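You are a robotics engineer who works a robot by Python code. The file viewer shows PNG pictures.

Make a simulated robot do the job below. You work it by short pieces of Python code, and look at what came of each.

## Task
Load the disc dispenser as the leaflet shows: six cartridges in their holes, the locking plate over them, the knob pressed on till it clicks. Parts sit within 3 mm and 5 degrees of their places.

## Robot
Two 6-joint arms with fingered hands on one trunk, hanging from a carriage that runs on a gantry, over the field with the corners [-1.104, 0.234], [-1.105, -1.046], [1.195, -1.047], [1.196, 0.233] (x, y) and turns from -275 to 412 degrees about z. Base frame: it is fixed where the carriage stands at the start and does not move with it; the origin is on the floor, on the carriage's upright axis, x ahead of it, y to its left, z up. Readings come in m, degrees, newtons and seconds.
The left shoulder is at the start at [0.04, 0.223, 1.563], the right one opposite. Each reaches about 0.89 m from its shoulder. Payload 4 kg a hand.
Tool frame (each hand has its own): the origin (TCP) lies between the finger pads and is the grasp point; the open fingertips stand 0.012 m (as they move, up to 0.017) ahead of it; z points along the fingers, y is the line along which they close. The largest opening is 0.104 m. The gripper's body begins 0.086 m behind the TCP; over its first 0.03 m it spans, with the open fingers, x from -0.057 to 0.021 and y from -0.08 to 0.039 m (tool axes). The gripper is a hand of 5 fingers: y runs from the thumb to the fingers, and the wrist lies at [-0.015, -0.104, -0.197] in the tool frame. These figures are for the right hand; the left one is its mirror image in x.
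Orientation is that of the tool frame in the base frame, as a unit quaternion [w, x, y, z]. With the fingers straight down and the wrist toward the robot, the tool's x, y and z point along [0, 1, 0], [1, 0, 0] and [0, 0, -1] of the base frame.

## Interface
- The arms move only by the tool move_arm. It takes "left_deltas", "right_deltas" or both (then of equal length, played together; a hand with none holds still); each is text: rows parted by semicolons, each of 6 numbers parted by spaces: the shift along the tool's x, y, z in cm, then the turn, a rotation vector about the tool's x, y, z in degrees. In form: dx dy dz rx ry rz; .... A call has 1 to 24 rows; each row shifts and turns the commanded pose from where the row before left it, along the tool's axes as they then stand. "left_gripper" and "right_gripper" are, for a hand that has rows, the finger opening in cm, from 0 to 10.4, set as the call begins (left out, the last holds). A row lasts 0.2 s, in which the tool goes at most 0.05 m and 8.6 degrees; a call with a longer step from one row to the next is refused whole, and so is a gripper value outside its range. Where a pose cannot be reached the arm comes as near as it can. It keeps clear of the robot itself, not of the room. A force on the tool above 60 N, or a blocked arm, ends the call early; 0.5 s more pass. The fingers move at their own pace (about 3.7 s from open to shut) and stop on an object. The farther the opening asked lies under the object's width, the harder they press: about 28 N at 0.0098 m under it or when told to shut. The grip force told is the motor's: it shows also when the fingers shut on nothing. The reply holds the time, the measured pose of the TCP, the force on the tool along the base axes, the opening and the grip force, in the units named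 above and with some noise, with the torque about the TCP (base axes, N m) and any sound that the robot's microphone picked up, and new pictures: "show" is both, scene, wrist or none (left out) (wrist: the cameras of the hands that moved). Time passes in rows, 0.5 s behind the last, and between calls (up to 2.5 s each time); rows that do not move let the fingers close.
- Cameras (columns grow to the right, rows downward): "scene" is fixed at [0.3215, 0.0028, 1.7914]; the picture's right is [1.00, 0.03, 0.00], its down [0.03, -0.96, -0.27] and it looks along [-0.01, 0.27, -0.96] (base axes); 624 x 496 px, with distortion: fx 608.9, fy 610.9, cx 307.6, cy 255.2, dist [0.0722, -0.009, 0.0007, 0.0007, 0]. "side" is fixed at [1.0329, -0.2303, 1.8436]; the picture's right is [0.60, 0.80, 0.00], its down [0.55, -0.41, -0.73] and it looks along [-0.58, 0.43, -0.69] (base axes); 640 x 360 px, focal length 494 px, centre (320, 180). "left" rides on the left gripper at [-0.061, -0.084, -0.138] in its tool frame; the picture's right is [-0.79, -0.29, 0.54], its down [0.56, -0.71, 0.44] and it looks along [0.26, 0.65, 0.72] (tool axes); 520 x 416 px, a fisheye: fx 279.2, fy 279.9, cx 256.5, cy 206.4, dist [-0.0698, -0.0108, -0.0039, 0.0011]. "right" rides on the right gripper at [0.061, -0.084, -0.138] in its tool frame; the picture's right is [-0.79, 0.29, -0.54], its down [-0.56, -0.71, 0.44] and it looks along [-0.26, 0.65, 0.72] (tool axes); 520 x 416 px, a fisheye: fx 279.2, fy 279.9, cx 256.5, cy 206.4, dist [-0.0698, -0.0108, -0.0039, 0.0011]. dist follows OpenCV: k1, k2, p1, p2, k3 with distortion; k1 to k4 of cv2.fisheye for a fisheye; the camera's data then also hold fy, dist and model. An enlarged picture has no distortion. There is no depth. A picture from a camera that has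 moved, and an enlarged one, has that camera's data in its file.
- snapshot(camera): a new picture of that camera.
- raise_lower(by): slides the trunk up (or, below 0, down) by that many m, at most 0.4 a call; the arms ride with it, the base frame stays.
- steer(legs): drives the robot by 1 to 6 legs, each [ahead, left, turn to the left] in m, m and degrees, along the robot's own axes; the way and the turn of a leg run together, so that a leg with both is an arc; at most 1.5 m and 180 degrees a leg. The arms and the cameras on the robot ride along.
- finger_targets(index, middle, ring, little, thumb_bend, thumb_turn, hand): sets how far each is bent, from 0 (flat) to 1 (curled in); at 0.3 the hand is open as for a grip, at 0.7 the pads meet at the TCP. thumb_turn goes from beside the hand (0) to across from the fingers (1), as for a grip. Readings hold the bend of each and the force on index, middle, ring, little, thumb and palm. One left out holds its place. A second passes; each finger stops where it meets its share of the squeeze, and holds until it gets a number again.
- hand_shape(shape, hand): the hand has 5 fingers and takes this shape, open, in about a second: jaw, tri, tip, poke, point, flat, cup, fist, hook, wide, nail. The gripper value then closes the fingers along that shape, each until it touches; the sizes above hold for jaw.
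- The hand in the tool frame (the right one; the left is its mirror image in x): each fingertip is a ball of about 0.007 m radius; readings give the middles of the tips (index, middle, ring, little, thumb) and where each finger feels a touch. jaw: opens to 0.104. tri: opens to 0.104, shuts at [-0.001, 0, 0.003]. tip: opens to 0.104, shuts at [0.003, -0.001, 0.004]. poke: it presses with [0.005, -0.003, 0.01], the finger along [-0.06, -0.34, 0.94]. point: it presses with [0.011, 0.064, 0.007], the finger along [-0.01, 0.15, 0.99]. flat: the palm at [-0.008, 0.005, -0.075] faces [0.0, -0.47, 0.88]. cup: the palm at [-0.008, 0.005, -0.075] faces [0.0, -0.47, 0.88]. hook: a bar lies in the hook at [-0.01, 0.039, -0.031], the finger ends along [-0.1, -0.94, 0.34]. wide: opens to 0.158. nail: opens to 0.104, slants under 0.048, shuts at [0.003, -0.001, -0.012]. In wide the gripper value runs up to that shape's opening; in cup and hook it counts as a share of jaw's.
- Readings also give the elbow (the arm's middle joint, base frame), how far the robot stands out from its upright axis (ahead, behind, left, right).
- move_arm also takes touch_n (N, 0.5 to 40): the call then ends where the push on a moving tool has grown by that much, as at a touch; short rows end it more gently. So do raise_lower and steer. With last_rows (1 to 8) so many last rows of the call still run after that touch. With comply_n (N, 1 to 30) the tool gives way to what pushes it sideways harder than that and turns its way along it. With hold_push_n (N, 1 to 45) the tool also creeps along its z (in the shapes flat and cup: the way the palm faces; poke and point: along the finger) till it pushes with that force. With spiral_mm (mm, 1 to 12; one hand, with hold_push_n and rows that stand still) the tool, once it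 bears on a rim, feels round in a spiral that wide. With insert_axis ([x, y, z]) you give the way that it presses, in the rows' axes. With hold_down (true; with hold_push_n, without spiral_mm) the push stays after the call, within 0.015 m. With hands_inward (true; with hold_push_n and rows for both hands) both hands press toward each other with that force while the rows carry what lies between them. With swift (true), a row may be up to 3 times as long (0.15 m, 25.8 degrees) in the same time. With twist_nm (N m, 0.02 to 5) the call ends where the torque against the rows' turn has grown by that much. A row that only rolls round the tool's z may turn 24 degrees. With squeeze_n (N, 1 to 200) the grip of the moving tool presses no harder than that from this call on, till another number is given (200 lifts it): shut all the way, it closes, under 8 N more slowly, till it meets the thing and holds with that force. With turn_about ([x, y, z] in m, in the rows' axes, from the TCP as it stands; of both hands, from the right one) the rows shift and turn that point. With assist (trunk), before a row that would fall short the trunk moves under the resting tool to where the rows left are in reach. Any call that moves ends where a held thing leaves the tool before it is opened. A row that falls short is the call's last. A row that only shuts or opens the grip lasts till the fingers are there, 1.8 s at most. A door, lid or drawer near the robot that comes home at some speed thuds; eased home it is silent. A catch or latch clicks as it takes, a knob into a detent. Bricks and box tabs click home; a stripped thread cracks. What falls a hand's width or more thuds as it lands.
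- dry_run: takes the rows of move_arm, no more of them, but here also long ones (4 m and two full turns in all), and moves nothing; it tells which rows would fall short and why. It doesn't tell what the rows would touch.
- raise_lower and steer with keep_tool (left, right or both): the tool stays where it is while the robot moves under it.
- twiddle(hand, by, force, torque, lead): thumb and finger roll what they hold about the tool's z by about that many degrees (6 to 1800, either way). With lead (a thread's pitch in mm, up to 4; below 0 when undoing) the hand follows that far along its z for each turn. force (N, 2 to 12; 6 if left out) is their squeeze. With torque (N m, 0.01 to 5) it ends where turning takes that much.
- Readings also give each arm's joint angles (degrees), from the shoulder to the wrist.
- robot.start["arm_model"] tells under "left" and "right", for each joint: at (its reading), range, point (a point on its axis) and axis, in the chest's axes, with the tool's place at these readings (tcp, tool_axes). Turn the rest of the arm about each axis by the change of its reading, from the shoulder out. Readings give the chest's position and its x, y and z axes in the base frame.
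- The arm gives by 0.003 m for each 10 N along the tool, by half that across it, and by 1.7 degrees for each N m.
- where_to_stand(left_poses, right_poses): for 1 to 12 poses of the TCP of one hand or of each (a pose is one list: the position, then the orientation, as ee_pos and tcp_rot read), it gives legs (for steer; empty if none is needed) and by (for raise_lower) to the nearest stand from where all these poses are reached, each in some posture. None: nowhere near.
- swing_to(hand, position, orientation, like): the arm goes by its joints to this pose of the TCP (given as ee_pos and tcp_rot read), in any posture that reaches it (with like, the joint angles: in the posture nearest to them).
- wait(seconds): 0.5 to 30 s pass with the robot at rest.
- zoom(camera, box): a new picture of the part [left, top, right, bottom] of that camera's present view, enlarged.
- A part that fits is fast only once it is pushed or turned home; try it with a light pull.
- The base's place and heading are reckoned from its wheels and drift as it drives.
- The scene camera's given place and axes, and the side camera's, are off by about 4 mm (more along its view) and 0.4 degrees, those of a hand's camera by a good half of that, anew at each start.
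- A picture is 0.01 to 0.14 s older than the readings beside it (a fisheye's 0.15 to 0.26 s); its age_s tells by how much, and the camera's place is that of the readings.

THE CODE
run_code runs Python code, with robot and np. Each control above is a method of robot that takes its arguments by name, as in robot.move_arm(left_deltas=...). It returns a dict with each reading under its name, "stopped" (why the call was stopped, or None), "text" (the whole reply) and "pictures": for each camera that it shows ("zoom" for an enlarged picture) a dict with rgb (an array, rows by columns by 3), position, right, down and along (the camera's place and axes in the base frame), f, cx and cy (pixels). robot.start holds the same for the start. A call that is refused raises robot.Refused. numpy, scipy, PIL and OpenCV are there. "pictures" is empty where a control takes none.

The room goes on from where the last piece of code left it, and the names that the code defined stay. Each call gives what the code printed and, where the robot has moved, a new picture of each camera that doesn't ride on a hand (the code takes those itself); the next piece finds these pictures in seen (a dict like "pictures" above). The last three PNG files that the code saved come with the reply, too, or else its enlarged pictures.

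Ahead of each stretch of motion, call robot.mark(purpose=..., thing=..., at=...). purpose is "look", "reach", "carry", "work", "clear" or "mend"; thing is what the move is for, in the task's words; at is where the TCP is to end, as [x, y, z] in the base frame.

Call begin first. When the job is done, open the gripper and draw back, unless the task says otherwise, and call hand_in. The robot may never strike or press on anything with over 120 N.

Request:
begin()

```text
The code runs in /workdir/runs/start0.
time_s: 0.0
left_ee_pos: [0.3305, 0.3702, 1.1506]
left_tcp_rot: [0.0, 0.707, 0.707, -0.001]
left_force: [0.4, 0.5, 0.1]
left_torque: [-0.01, 0.01, 0.02]
left_width: 0.1036
left_grip_force: 0.1
left_shape: jaw
left_bend: [0.3, 0.3, 0.3, 0.3, 0.3, 0.98]
left_finger forces: [0.0, 0.0, 0.0, 0.0, 0.0, 0.1]
left_fingertips: [[-0.011, 0.058, 0.0034], [0.0102, 0.0589, 0.0044], [0.0314, 0.0591, 0.0002], [0.0552, 0.0551, -0.0181], [-0.0005, -0.0592, 0.0018]]
left_joint angles: [-39.6, 52.6, 0.0, 134.9, 13.2, -53.9, 43.9]
left_elbow: [-0.0689, 0.4961, 1.3795]
right_ee_pos: [0.6195, 0.0488, 0.9816]
right_tcp_rot: [0.0, 0.707, 0.707, 0.0]
right_force: [-0.4, 0.3, 0.6]
right_torque: [-0.04, -0.02, -0.01]
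right_width: 0.1037
right_grip_force: 0.1
right_shape: jaw
right_bend: [0.3, 0.3, 0.3, 0.3, 0.3, 0.98]
right_finger forces: [0.1, 0.0, 0.0, 0.1, 0.0, 0.0]
right_fingertips: [[0.0109, 0.0583, 0.0028], [-0.0096, 0.059, 0.0047], [-0.031, 0.0591, -0.0004], [-0.0548, 0.0553, -0.018], [0.0001, -0.0586, 0.002]]
right_joint angles: [48.1, -18.7, 0.0, 12.9, 141.6, 30.3, -141.9]
right_elbow: [0.302, -0.1138, 1.364]
trunk travel left (down, up): [-0.736, 0.064]
robot x, y, heading: [0.004, -0.0017, -0.0]
stands out: [0.696, 0.146, 0.578, 0.293]
chest position: [-0.0002, 0.0003, 1.5617]
chest axes: [[1.0, 0.0, 0.0], [0.0, 1.0, 0.0], [0.0, 0.0, 1.0]]
at 0 s; pictures: scene, side
```

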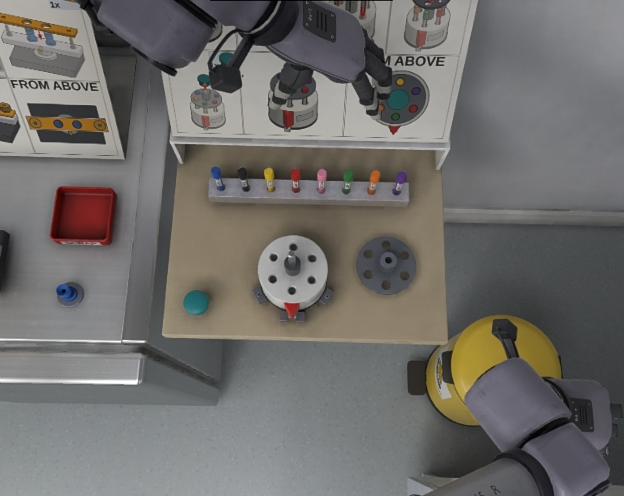

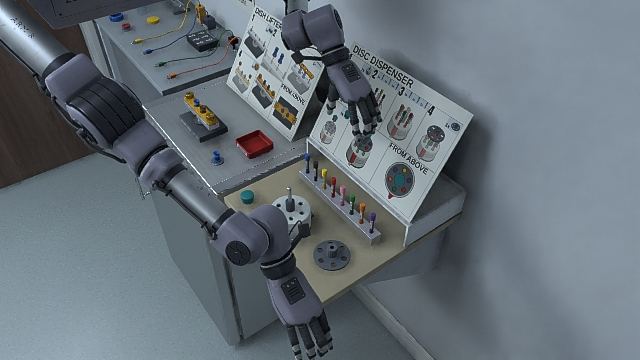

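```python
import json
s=robot.start
print(s.keys())
print(s['arm_model'])
for k,v in s['pictures'].items():
    print(k,{a:b for a,b in v.items() if a!='rgb'}, v['rgb'].shape)
z=robot.zoom(camera='side',box=[300,30,480,230])
z2=robot.zoom(camera='scene',box=[160,0,480,160])
z3=robot.zoom(camera='scene',box=[160,150,450,345])
```

```text
dict_keys(['stopped', 'text', 'time_s', 'left_ee_pos', 'left_tcp_rot', 'left_force', 'left_torque', 'left_width', 'left_grip_force', 'left_shape', 'left_bend', 'left_finger forces', 'left_fingertips', 'left_joint angles', 'left_elbow', 'right_ee_pos', 'right_tcp_rot', 'right_force', 'right_torque', 'right_width', 'right_grip_force', 'right_shape', 'right_bend', 'right_finger forces', 'right_fingertips', 'right_joint angles', 'right_elbow', 'trunk travel left (down, up)', 'robot x, y, heading', 'stands out', 'chest position', 'chest axes', 'pictures', 'arm_model'])
{'left': {'at': [-39.59, 52.56, 0.0, 134.88, 13.19, -53.85, 43.92], 'range': [[-66.0, 170.0], [-23.0, 147.0], [0.0, 0.0], [2.0, 144.0], [-164.0, 164.0], [-115.0, 115.0], [-172.0, 172.0]], 'point': [[0.04, 0.1523, 0.0], [0.04, 0.223, 0.0], [0.0, 0.305, -0.0483], [-0.07, 0.4962, -0.1805], [0.0191, 0.4579, -0.2161], [0.2259, 0.3853, -0.2154], [0.259, 0.3853, -0.2594]], 'axis': [[0.0, -1.0, 0.0], [0.7706, 0.0, -0.6373], [0.0, 0.0, 0.0], [-0.506, -0.6079, -0.6118], [-0.8194, 0.5602, 0.1211], [-0.5541, -0.7203, -0.4173], [-0.6017, 0.0002, 0.7987]], 'slides': [False, False, False, False, False, False, False], 'tcp': [0.3303, 0.3703, -0.4127], 'tool_axes': [[0.0002, 1.0, -0.0001], [1.0, -0.0002, -0.0001], [-0.0001, -0.0001, -1.0]]}, 'right': {'at': [48.09, -18.67, 0.0, 12.92, 141.61, 30.29, -141.91], 'range': [[-66.0, 170.0], [-23.0, 147.0], [0.0, 0.0], [2.0, 144.0], [-164.0, 164.0], [-115.0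, 115.0], [-172.0, 172.0]], 'point': [[0.04, -0.1524, 0.0], [0.04, -0.223, 0.0], [0.1128, -0.1899, -0.0653], [0.3028, -0.1128, -0.1952], [0.3706, -0.0798, -0.266], [0.5154, 0.0349, -0.3838], [0.5485, 0.035, -0.4277]], 'axis': [[0.0, -1.0, 0.0], [-0.668, 0.0, -0.7441], [0.0, 0.0, 0.0], [0.2382, -0.9474, -0.2138], [0.8365, 0.312, -0.4504], [-0.4931, 0.787, -0.3708], [0.6019, 0.0009, -0.7986]], 'slides': [False, False, False, False, False, False, False], 'tcp': [0.6199, 0.0501, -0.581], 'tool_axes': [[-0.0006, 1.0, 0.0007], [1.0, 0.0006, 0.0001], [0.0001, 0.0007, -1.0]]}}
scene {'position': array([0.3215, 0.0028, 1.7914]), 'right': array([0.9995, 0.0314, 0.    ]), 'down': array([ 0.0302, -0.9618, -0.2722]), 'along': array([-0.0085,  0.272 , -0.9622]), 'f': 608.9, 'cx': 307.6, 'cy': 255.2, 'fy': 610.9, 'dist': array([ 0.0722, -0.009 ,  0.0007,  0.0007,  0.    ]), 'model': 'radial', 'age_s': 0.02} (496, 624, 3)
right {'position': array([0.5354, 0.1103, 1.1185]), 'right': array([ 0.2875, -0.7882,  0.5441]), 'down': array([-0.7054, -0.5586, -0.4364]), 'along': array([ 0.6479, -0.2584, -0.7165]), 'f': 279.2, 'cx': 256.5, 'cy': 206.4, 'fy': 279.9, 'dist': array([-0.0698, -0.0108, -0.0039,  0.0011]), 'model': 'fisheye', 'age_s': 0.224} (416, 520, 3)
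left {'position': array([0.2459, 0.3087, 1.2872]), 'right': array([-0.2882, -0.7895, -0.5418]), 'down': array([-0.7068,  0.5571, -0.436 ]), 'along': array([ 0.6461,  0.2573, -0.7186]), 'f': 279.2, 'cx': 256.5, 'cy': 206.4, 'fy': 279.9, 'dist': array([-0.0698, -0.0108, -0.0039,  0.0011]), 'model': 'fisheye', 'age_s': 0.209} (416, 520, 3)
side {'position': array([ 1.0329, -0.2303,  1.8436]), 'right': array([0.5975, 0.8018, 0.    ]), 'down': array([ 0.5516, -0.411 , -0.7258]), 'along': array([-0.582 ,  0.4337, -0.6879]), 'f': 494.5, 'cx': 320.0, 'cy': 180.0, 'age_s': 0.028} (360, 640, 3)
at 0 s; pictures: 002_zoom.png, 003_zoom.png, 004_zoom.png
```

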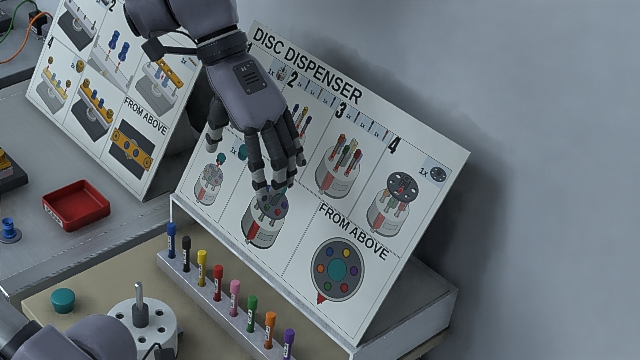

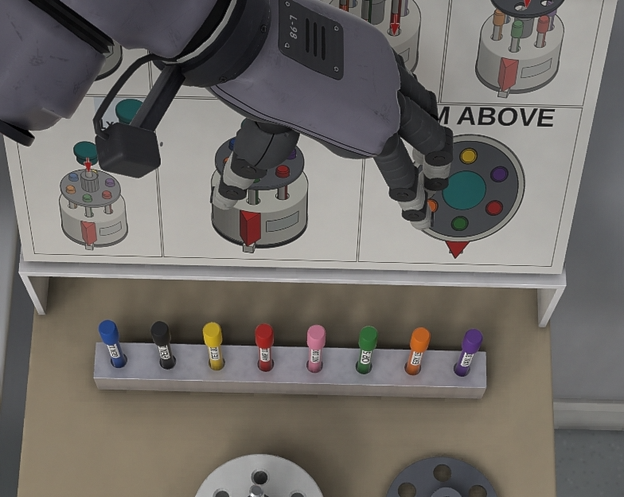

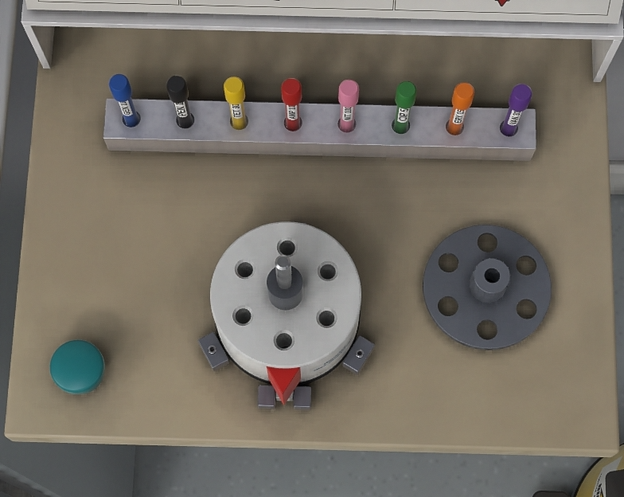

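```python
from PIL import Image
import cv2
def save(p,name,scale=1):
    im=Image.fromarray(p['rgb'] if isinstance(p,dict) else p)
    if scale!=1: im=im.resize((int(im.width*scale),int(im.height*scale)),Image.LANCZOS)
    im.save(name)
def zoom(cam,box):
    return robot.zoom(camera=cam,box=box)['pictures']['zoom']
a=zoom('side',[350,55,480,170]); save(a,'a.png',2)
b=zoom('side',[365,145,445,215]); save(b,'b.png',2)
l=robot.snapshot(camera='left')['pictures']['left']; save(l,'c.png',2)
print({k:v for k,v in a.items() if k!='rgb'})
```

```text
{'position': array([ 1.0329, -0.2303,  1.8436]), 'right': array([0.5975, 0.8018, 0.    ]), 'down': array([ 0.5516, -0.411 , -0.7258]), 'along': array([-0.582 ,  0.4337, -0.6879]), 'f': 1548.1, 'cx': 22.6, 'cy': 391.3, 'age_s': 0.028}
at 0 s; pictures: a.png, b.png, c.png
```

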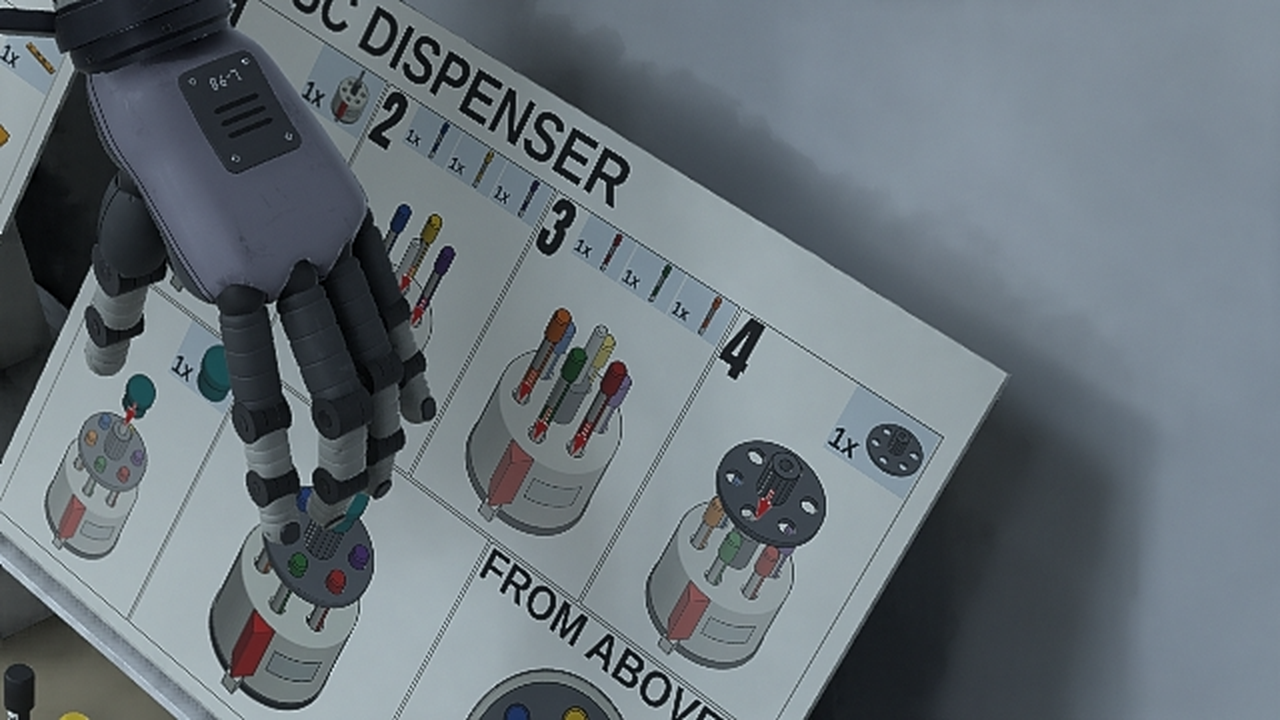

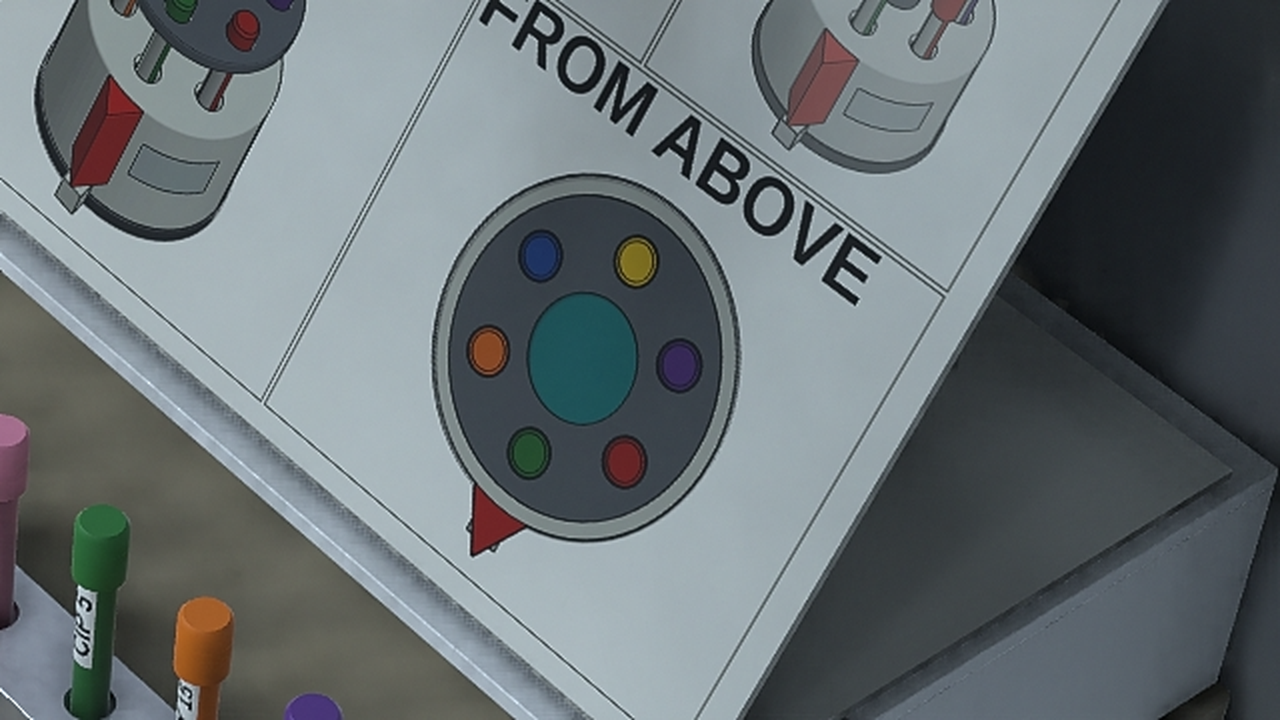

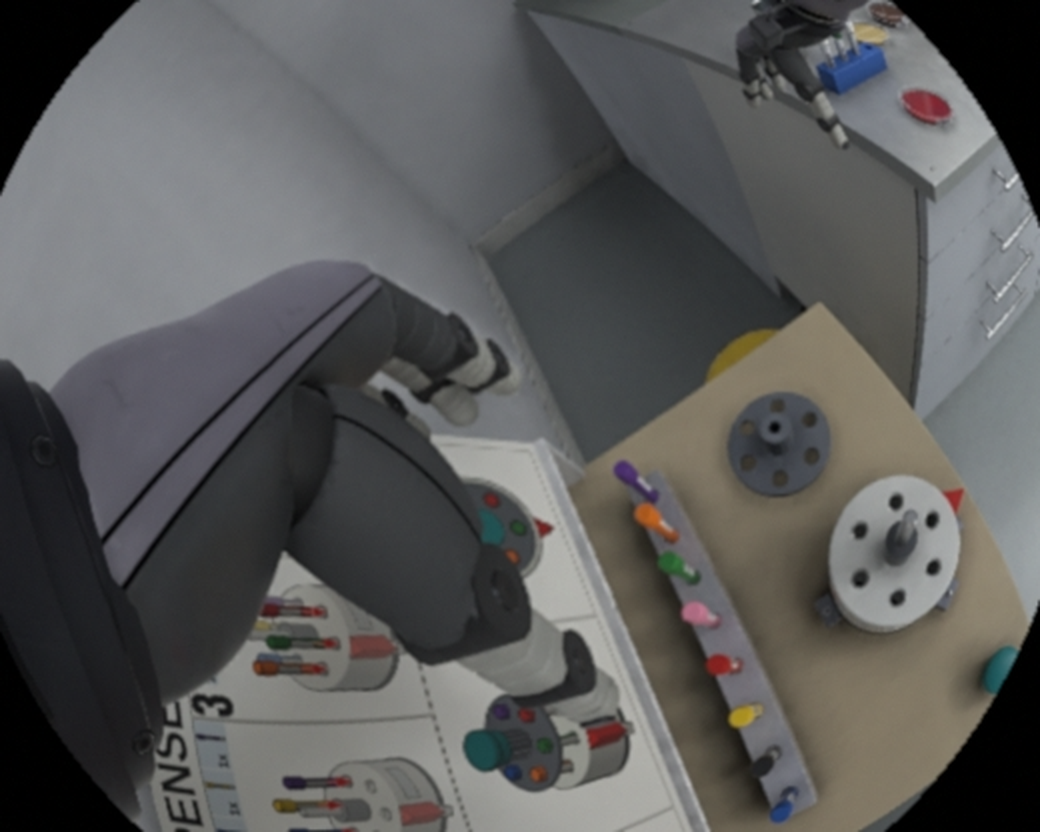

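```python
def ray(p,u,v):
    fy=p.get('fy',p['f'])
    pt=np.array([[[u,v]]],float)
    K=np.array([[p['f'],0,p['cx']],[0,fy,p['cy']],[0,0,1]])
    if p.get('model')=='fisheye':
        x,y=cv2.fisheye.undistortPoints(pt,K,np.array(p['dist'],float))[0,0]
    elif p.get('dist') is not None:
        x,y=cv2.undistortPoints(pt,K,np.array(p['dist'],float))[0,0]
    else:
        x,y=(u-p['cx'])/p['f'],(v-p['cy'])/fy
    d=np.array(p['right'])*x+np.array(p['down'])*y+np.array(p['along'])
    return np.array(p['position'],float),d/np.linalg.norm(d)
def proj(p,X):
    X=np.atleast_2d(np.array(X,float))-np.array(p['position'])
    c=np.stack([X@np.array(p['right']),X@np.array(p['down']),X@np.array(p['along'])],1)
    fy=p.get('fy',p['f'])
    K=np.array([[p['f'],0,p['cx']],[0,fy,p['cy']],[0,0,1]])
    if p.get('model')=='fisheye':
        r=np.hypot(c[:,0],c[:,1]); th=np.arctan2(r,c[:,2]); k=p['dist']
        td=th*(1+k[0]*th**2+k[1]*th**4+k[2]*th**6+k[3]*th**8)
        return np.stack([p['f']*td*c[:,0]/np.maximum(r,1e-12)+p['cx'],fy*td*c[:,1]/np.maximum(r,1e-12)+p['cy']],1)
    d=np.array(p['dist'],float) if p.get('dist') is not None else np.zeros(5)
    return cv2.projectPoints(c,np.zeros(3),np.zeros(3),K,d)[0][:,0]
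def tri(rays):
    A=np.zeros((3,3));b=np.zeros(3)
    for o,d in rays:
        M=np.eye(3)-np.outer(d,d);A+=M;b+=M@o
    X=np.linalg.solve(A,b)
    return X,[float(np.linalg.norm(np.cross(X-o,d))) for o,d in rays]
def onz(p,u,v,z):
    o,d=ray(p,u,v); return o+d*(z-o[2])/d[2]
np.set_printoptions(precision=4,suppress=True,linewidth=160)
sd=zoom('scene',[238,228,350,328]); save(sd,'a.png',2)
dd=zoom('side',[240,180,347,240]); save(dd,'b.png',2)
sp=zoom('scene',[335,224,439,307]); save(sp,'c.png',2)
```

```text
at 0 s; pictures: a.png, b.png, c.png
```

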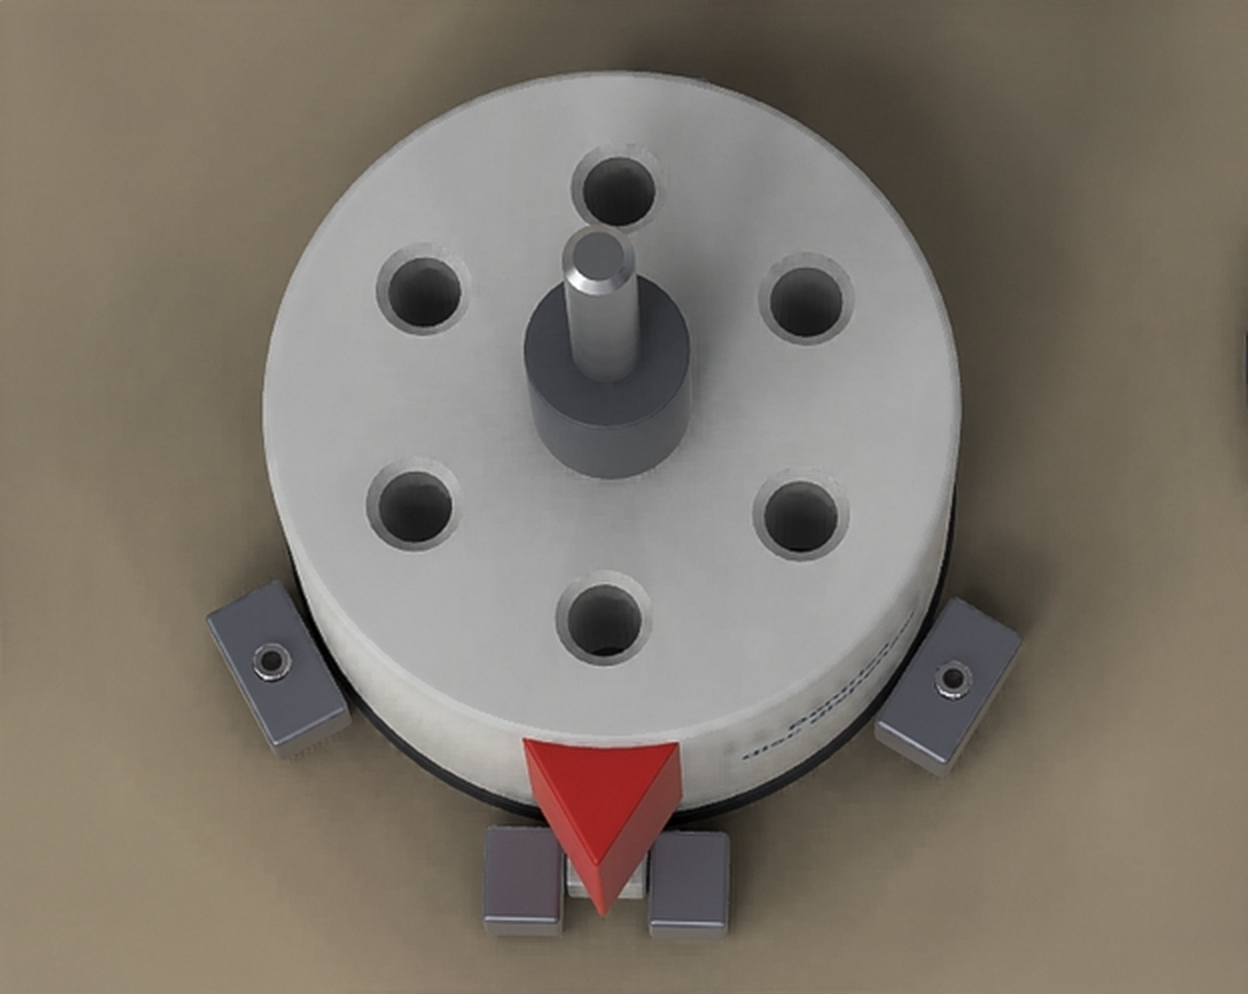

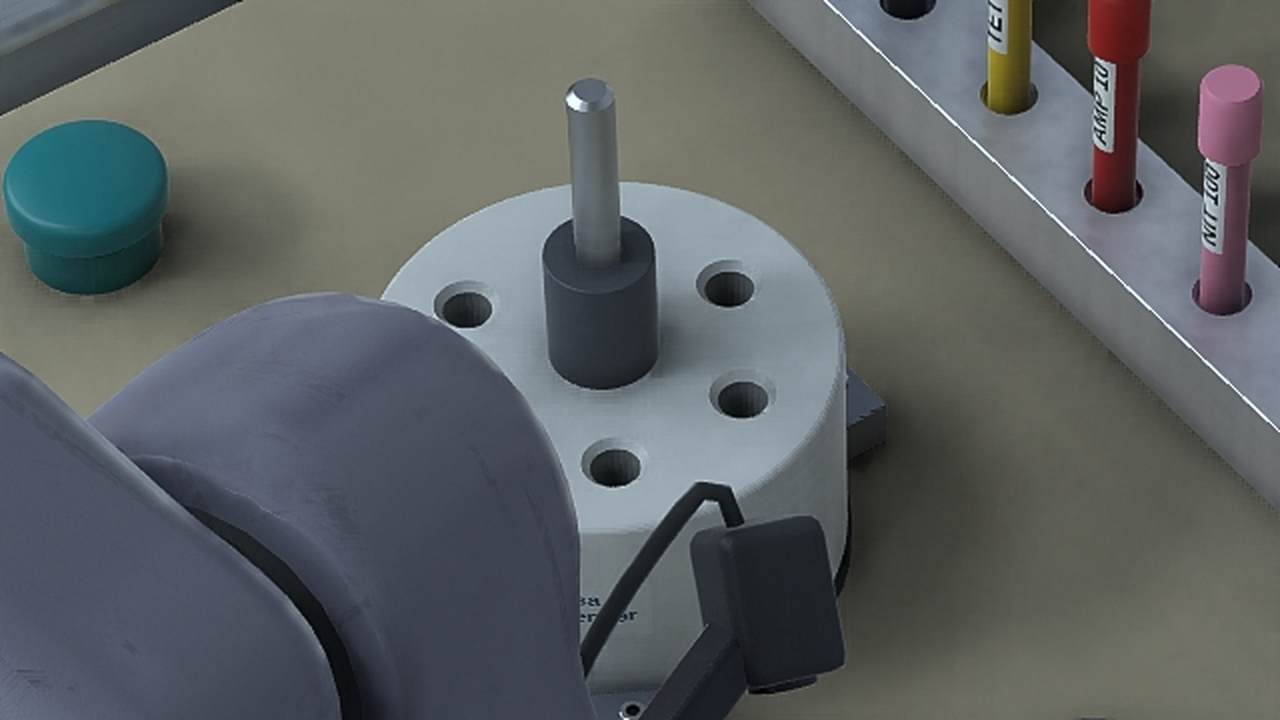

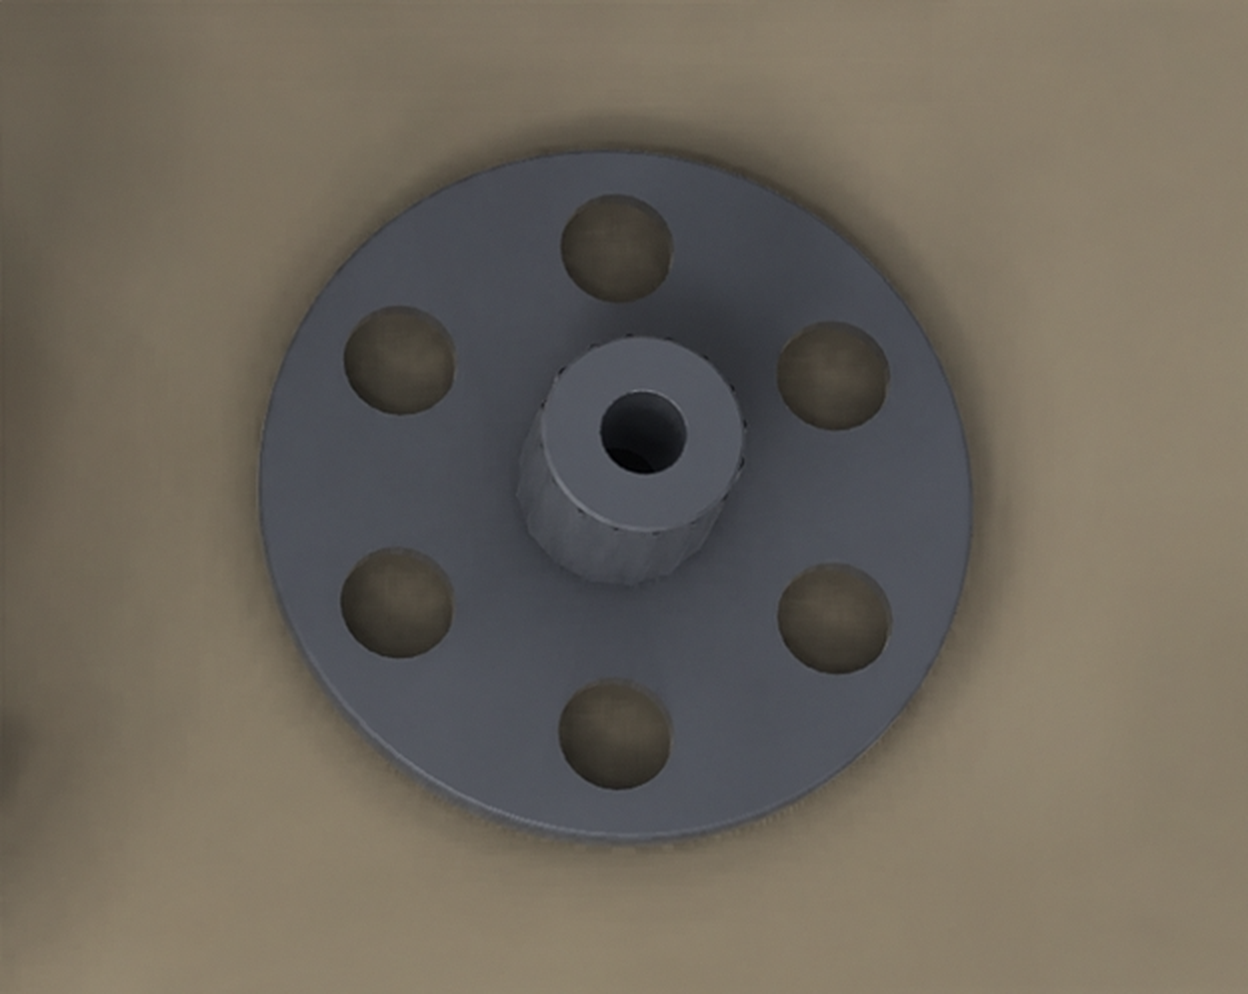

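```python
dr1=zoom('side',[280,146,387,206]); save(dr1,'a.png',2)
dr2=zoom('side',[300,190,407,250]); save(dr2,'b.png',2)
dp=zoom('side',[280,222,387,282]); save(dp,'c.png',2)
def h(u,v): return ((u+.5)/2-.5,(v+.5)/2-.5)
print('post',tri([ray(sd,*h(599,255)),ray(dd,*h(590,91))]))
for n,a,b in [('back',(617,187),(742,395)),('backleft',(423,289),(728,284)),('backright',(806,298),(614,462)),('frontleft',(413,504),(465,305))]:
    print(n,tri([ray(sd,*h(*a)),ray(dd,*h(*b))]))
```

```text
post (array([0.2923, 0.2285, 0.9961]), [0.0007137409286359403, 0.0007137409286361744])
back (array([0.2893, 0.2693, 0.878 ]), [0.004621434367552221, 0.004621434367552099])
backleft (array([0.2649, 0.2651, 0.8867]), [0.011291115804932889, 0.011291115804932965])
backright (array([0.3168, 0.2305, 0.9138]), [0.016229235207881013, 0.01622923520788112])
frontleft (array([0.2635, 0.2114, 0.919 ]), [0.0006479981741517466, 0.0006479981741517222])
at 0 s; pictures: a.png, b.png, c.png
```

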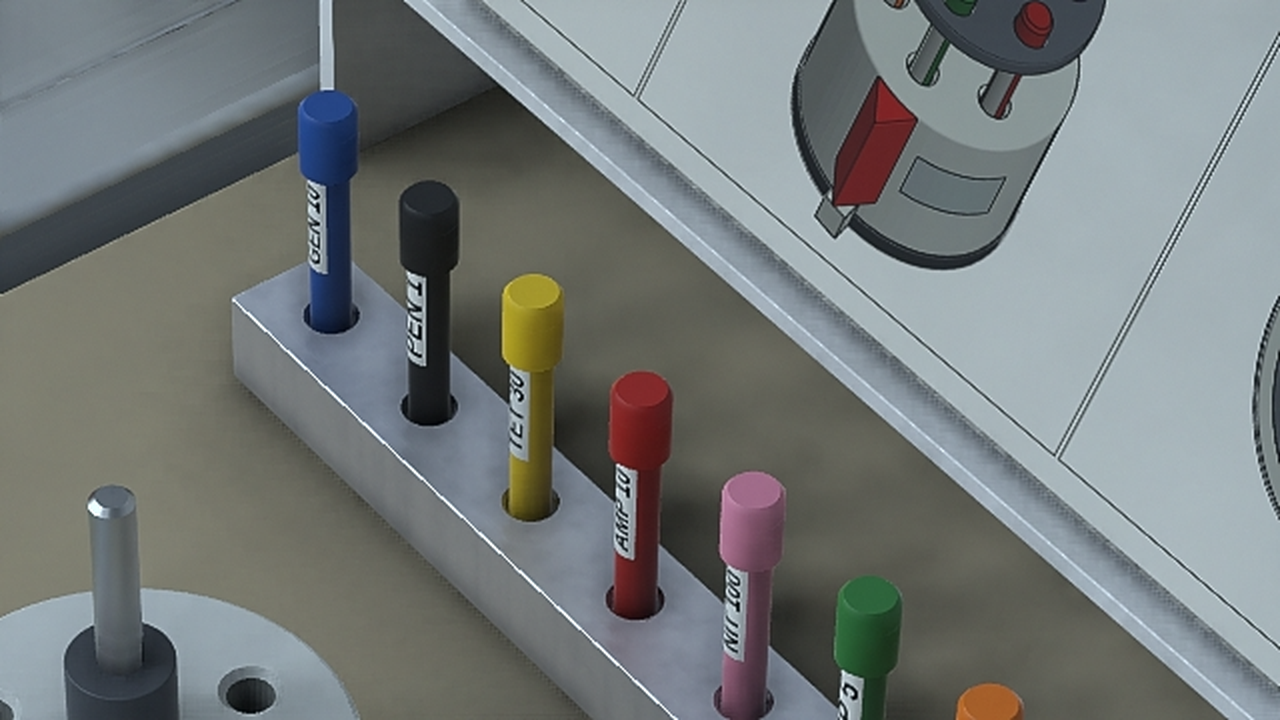

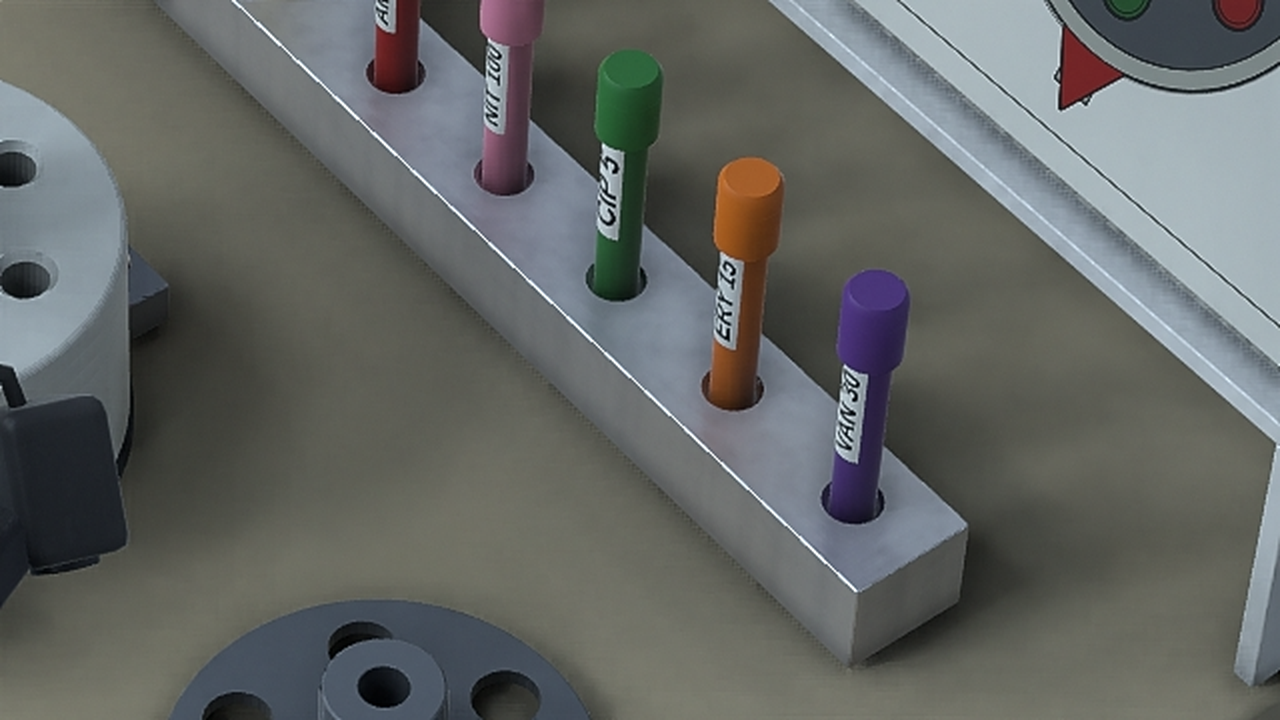

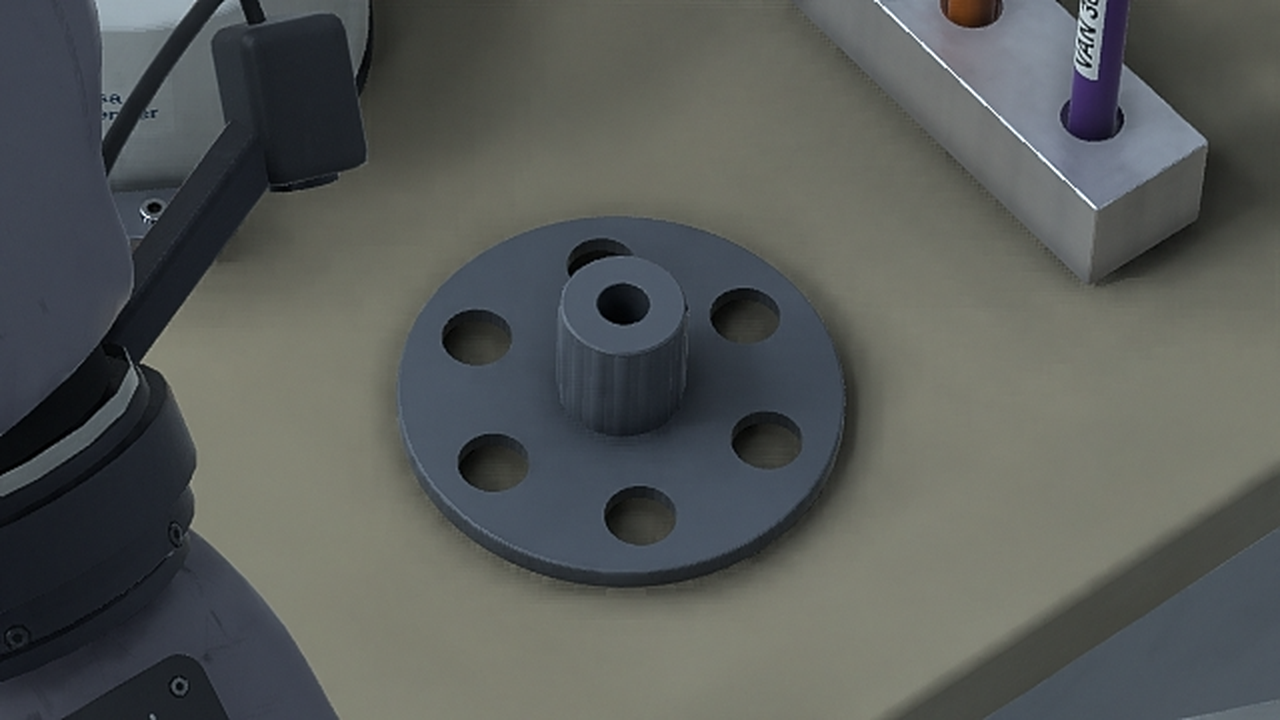

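```python
for n,a,b in [('back',(617,187),(728,284)),('backright',(806,298),(742,395)),('frontright',(801,513),(614,462)),('frontleft',(413,504),(465,305))]:
    print(n,tri([ray(sd,*h(*a)),ray(dd,*h(*b))]))
print('collar top',tri([ray(sd,*h(607,349)),ray(dd,*h(598,252))]))
print('hub top',tri([ray(sp,*h(643,432)),ray(dp,*h(623,303))]))
for n,a,b in [('back',(617,248),(745,315)),('backright',(833,375),(766,440)),('frontright',(834,618),(640,515)),('front',(615,734),(493,462)),('frontleft',(397,602),(477,337))]:
    print(n,tri([ray(sp,*h(*a)),ray(dp,*h(*b))]))
sr1=zoom('scene',[203,145,307,228]); save(sr1,'a.png',2)
sr2=zoom('scene',[310,145,414,228]); save(sr2,'b.png',2)
sk=zoom('scene',[155,262,259,345]); save(sk,'c.png',2)
```

```text
back (array([0.2917, 0.2611, 0.9183]), [0.0008994984410571663, 0.0008994984410571338])
backright (array([0.3205, 0.2446, 0.9187]), [0.0009479201865832788, 0.0009479201865834526])
frontright (array([0.3207, 0.2115, 0.9196]), [0.0008663726243980094, 0.0008663726243978807])
frontleft (array([0.2635, 0.2114, 0.919 ]), [0.0006479981741517466, 0.0006479981741517222])
collar top (array([0.2923, 0.228 , 0.949 ]), [0.0006254441445812841, 0.0006254441445814134])
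hub top (array([0.437 , 0.252 , 0.8917]), [0.001296692388234669, 0.0012966923882346759])
back (array([0.4372, 0.2849, 0.8637]), [0.0013857195435059868, 0.0013857195435060636])
backright (array([0.4655, 0.268 , 0.8638]), [0.001568280394249126, 0.0015682803942492609])
frontright (array([0.4653, 0.2352, 0.8642]), [0.0013867400200538455, 0.001386740020053767])
front (array([0.4367, 0.2189, 0.8643]), [0.0011956586344679652, 0.0011956586344681489])
frontleft (array([0.4084, 0.2358, 0.8638]), [0.0011510006995786824, 0.0011510006995786623])
at 0 s; pictures: a.png, b.png, c.png
```

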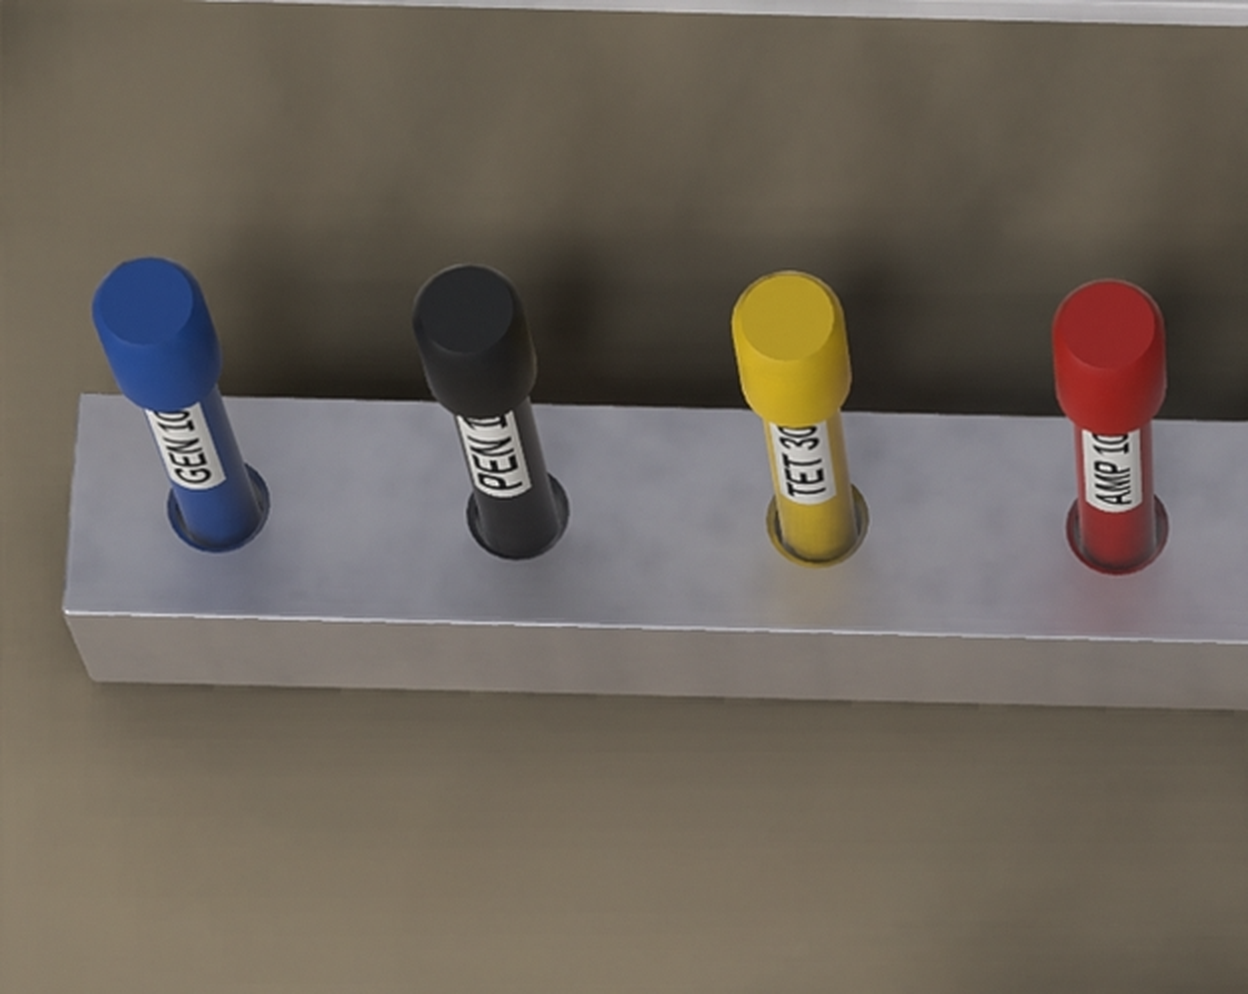

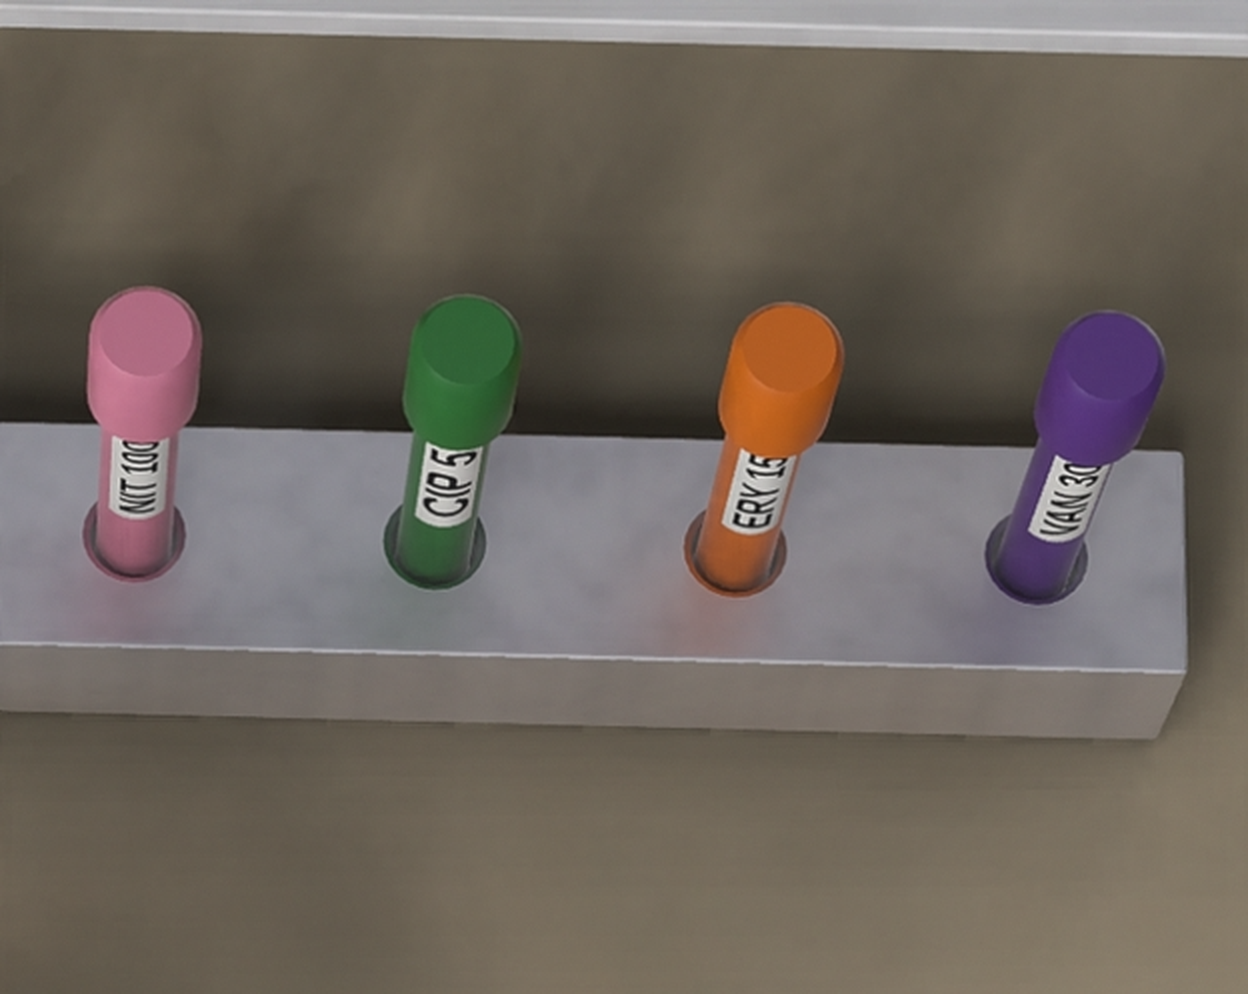

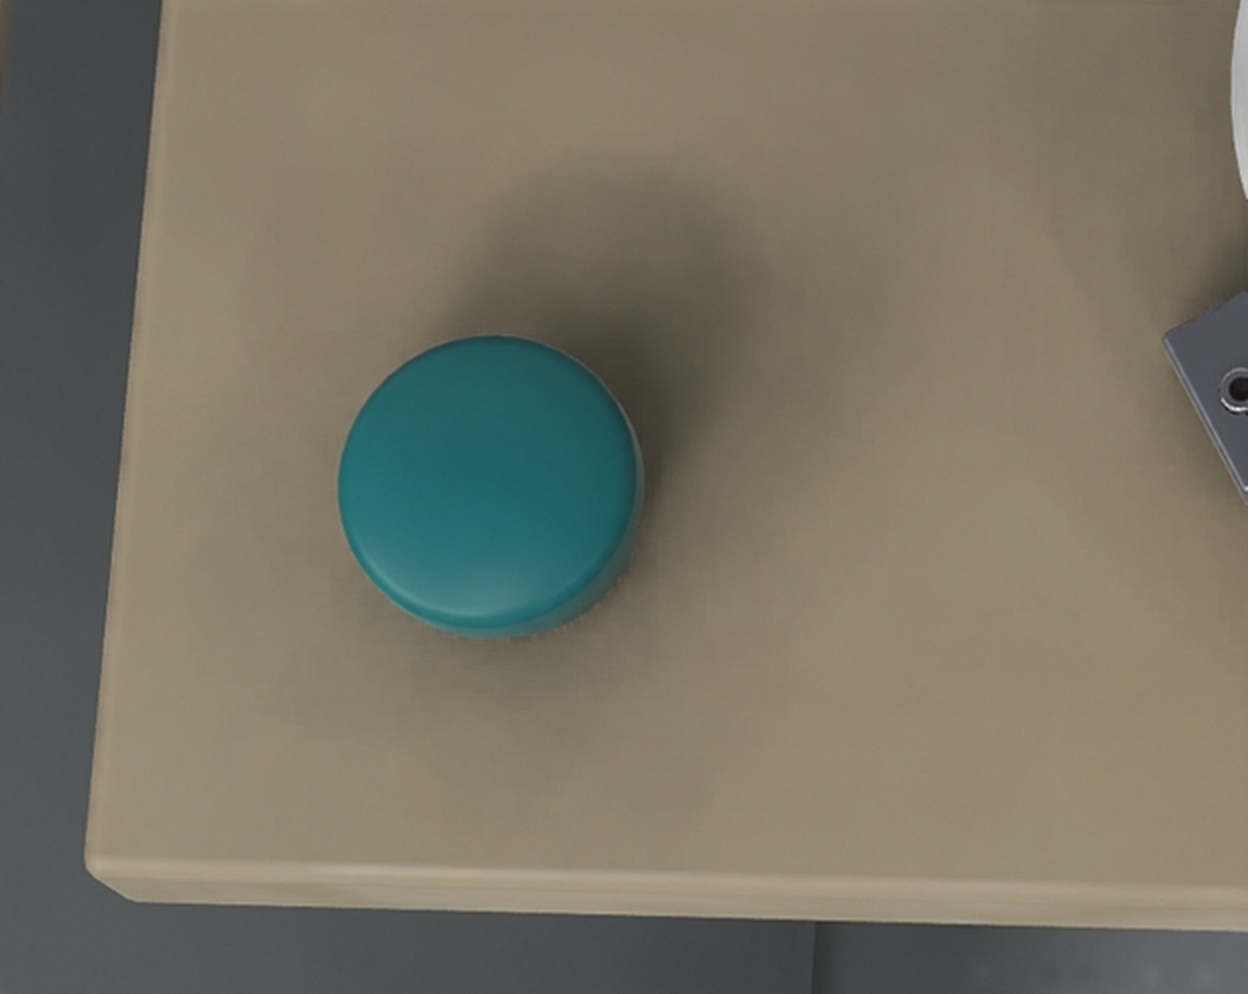

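```python
obs={
'blue':((sr1,(147,302)),(dr1,(328,108))),
'black':((sr1,(468,309)),(dr1,(429,198))),
'yellow':((sr1,(788,317)),(dr1,(533,292))),
'red':((sr1,(1109,325)),(dr1,(641,389))),
'pink':((sr2,(146,332)),(dr1,(753,490))),
'green':((sr2,(467,340)),(dr2,(631,69))),
'orange':((sr2,(788,348)),(dr2,(751,176))),
'purple':((sr2,(1109,356)),(dr2,(877,289))),
'h_blue':((sr1,(218,505)),(dr1,(331,314))),
'h_black':((sr1,(518,512)),(dr1,(429,405))),
'h_yellow':((sr1,(817,520)),(dr1,(530,500))),
'h_red':((sr1,(1117,527)),(dr1,(635,598))),
'h_pink':((sr2,(134,535)),(dr2,(504,175))),
'h_green':((sr2,(435,542)),(dr2,(616,280))),
'h_orange':((sr2,(735,549)),(dr2,(732,388))),
'h_purple':((sr2,(1036,557)),(dr2,(853,501))),
'rack_fl_top':((sr1,(65,611)),(dr1,(234,298))),
'rack_fl_bot':((sr1,(92,680)),(dr1,(236,373))),
'rack_fr_top':((sr2,(1186,670)),(dr2,(857,591))),
'rack_fr_bot':((sr2,(1157,738)),(dr2,(852,666))),
'rack_br_top':((sr2,(1183,452)),(dr2,(967,524))),
'knob':((sk,(487,477)),(dd,(85,176))),
'post':((sd,(599,255)),(dd,(590,91))),
'collar':((sd,(607,349)),(dd,(598,252))),
'hub':((sp,(643,432)),(dp,(623,303))),
}
P={}
for n,o in obs.items():
    X,e=tri([ray(p,*h(*uv)) for p,uv in o]);P[n]=X;print(n,X,round(e[0],4))
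sc=s['pictures']['scene'];si=s['pictures']['side']
print('leaf br',tri([ray(sc,449,144),ray(si,409,224)]))
print('leaf bl',tri([ray(sc,171,137),ray(si,307,139)]))
# sizes
def size(p,px,X): return px/2/p['f']*((X-p['position'])@p['along'])
print('cap',size(sr1,114,P['yellow']),'tube',size(sr1,77,P['h_yellow']+[0,0,.02]),'rackhole',size(sr1,102,P['h_yellow']))
c=np.array([.292,.228,.919])
print('hole',size(sd,73,c),'chamf',size(sd,96,c),'body',size(sd,697,c),'post',size(sd,73,P['post']),'collar',size(sd,166,P['collar']))
print('plate',size(sp,712,np.array([.437,.252,.864])),'phole',size(sp,113,np.array([.437,.252,.864])),'hub',size(sp,204,P['hub']),'hubhole',size(sp,87,P['hub']))
print('knob',size(sk,300,P['knob']),size(dd,165,P['knob']),size(dd,138,P['knob']-[0,0,.02]))
```

```text
blue [0.1714 0.3685 0.9466] 0.0006
black [0.2116 0.3683 0.9473] 0.0008
yellow [0.2515 0.3682 0.9476] 0.001
red [0.2915 0.368  0.948 ] 0.0011
pink [0.3314 0.368  0.9481] 0.0013
green [0.3713 0.3682 0.9479] 0.0014
orange [0.4111 0.368  0.9485] 0.0015
purple [0.4509 0.3682 0.9484] 0.0016
h_blue [0.1716 0.3677 0.8819] 0.0005
h_black [0.2116 0.3677 0.8823] 0.0006
h_yellow [0.2515 0.3676 0.8823] 0.0008
h_red [0.2914 0.3677 0.8823] 0.0009
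h_pink [0.3313 0.3678 0.8817] 0.0012
h_green [0.3713 0.3678 0.882 ] 0.0014
h_orange [0.4111 0.3678 0.8823] 0.0015
h_purple [0.4511 0.3678 0.8823] 0.0016
rack_fl_top [0.1522 0.3526 0.8811] 0.0003
rack_fl_bot [0.152  0.3523 0.8562] 0.0002
rack_fr_top [0.4706 0.352  0.8828] 0.0017
rack_fr_bot [0.4709 0.3523 0.8577] 0.0013
rack_br_top [0.4706 0.3829 0.8828] 0.0018
knob [0.146  0.1813 0.8815] 0.0002
post [0.2923 0.2285 0.9961] 0.0007
collar [0.2923 0.228  0.949 ] 0.0006
hub [0.437  0.252  0.8917] 0.0013
leaf br (array([0.5225, 0.4224, 0.9408]), [0.00257036341218304, 0.0025703634121829835])
leaf bl (array([0.0962, 0.4244, 0.9303]), [0.004112744762109247, 0.004112744762109214])
cap 0.014208065080377042 tube 0.01005423735294776 rackhole 0.013586878838568682
hole 0.010829893194243184 chamf 0.014242051323936241 body 0.10340322679982875 post 0.009939084250038107 collar 0.02383756836996326
plate 0.09336275259891177 phole 0.014817403151231784 hub 0.026005382130687028 hubhole 0.011090530614557705
knob 0.03788638946052055 0.03783358412640233 0.03196356097431503
at 0 s; pictures: none, as the robot has not moved
```

```python
a=zoom('side',[290,20,410,145]); save(a,'a.png',2)
b=zoom('side',[240,240,360,360]); save(b,'b.png',2)
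r=robot.snapshot(camera='right')['pictures']['right']; save(r,'c.png',2)
print('leaf tr',[ (z,onz(si,475,115,z)) for z in (1.1,1.15,1.2)])
print('leaf tl',[ (z,onz(si,355,42,z)) for z in (1.1,1.15,1.2)])
```

```text
leaf tr [(1.1, array([0.4465, 0.6972, 1.1   ])), (1.15, array([0.486 , 0.6349, 1.15  ])), (1.2, array([0.5254, 0.5725, 1.2   ]))]
leaf tl [(1.1, array([-0.0298,  0.6968,  1.1   ])), (1.15, array([0.0416, 0.6345, 1.15  ])), (1.2, array([0.1131, 0.5722, 1.2   ]))]
at 0 s; pictures: a.png, b.png, c.png
```

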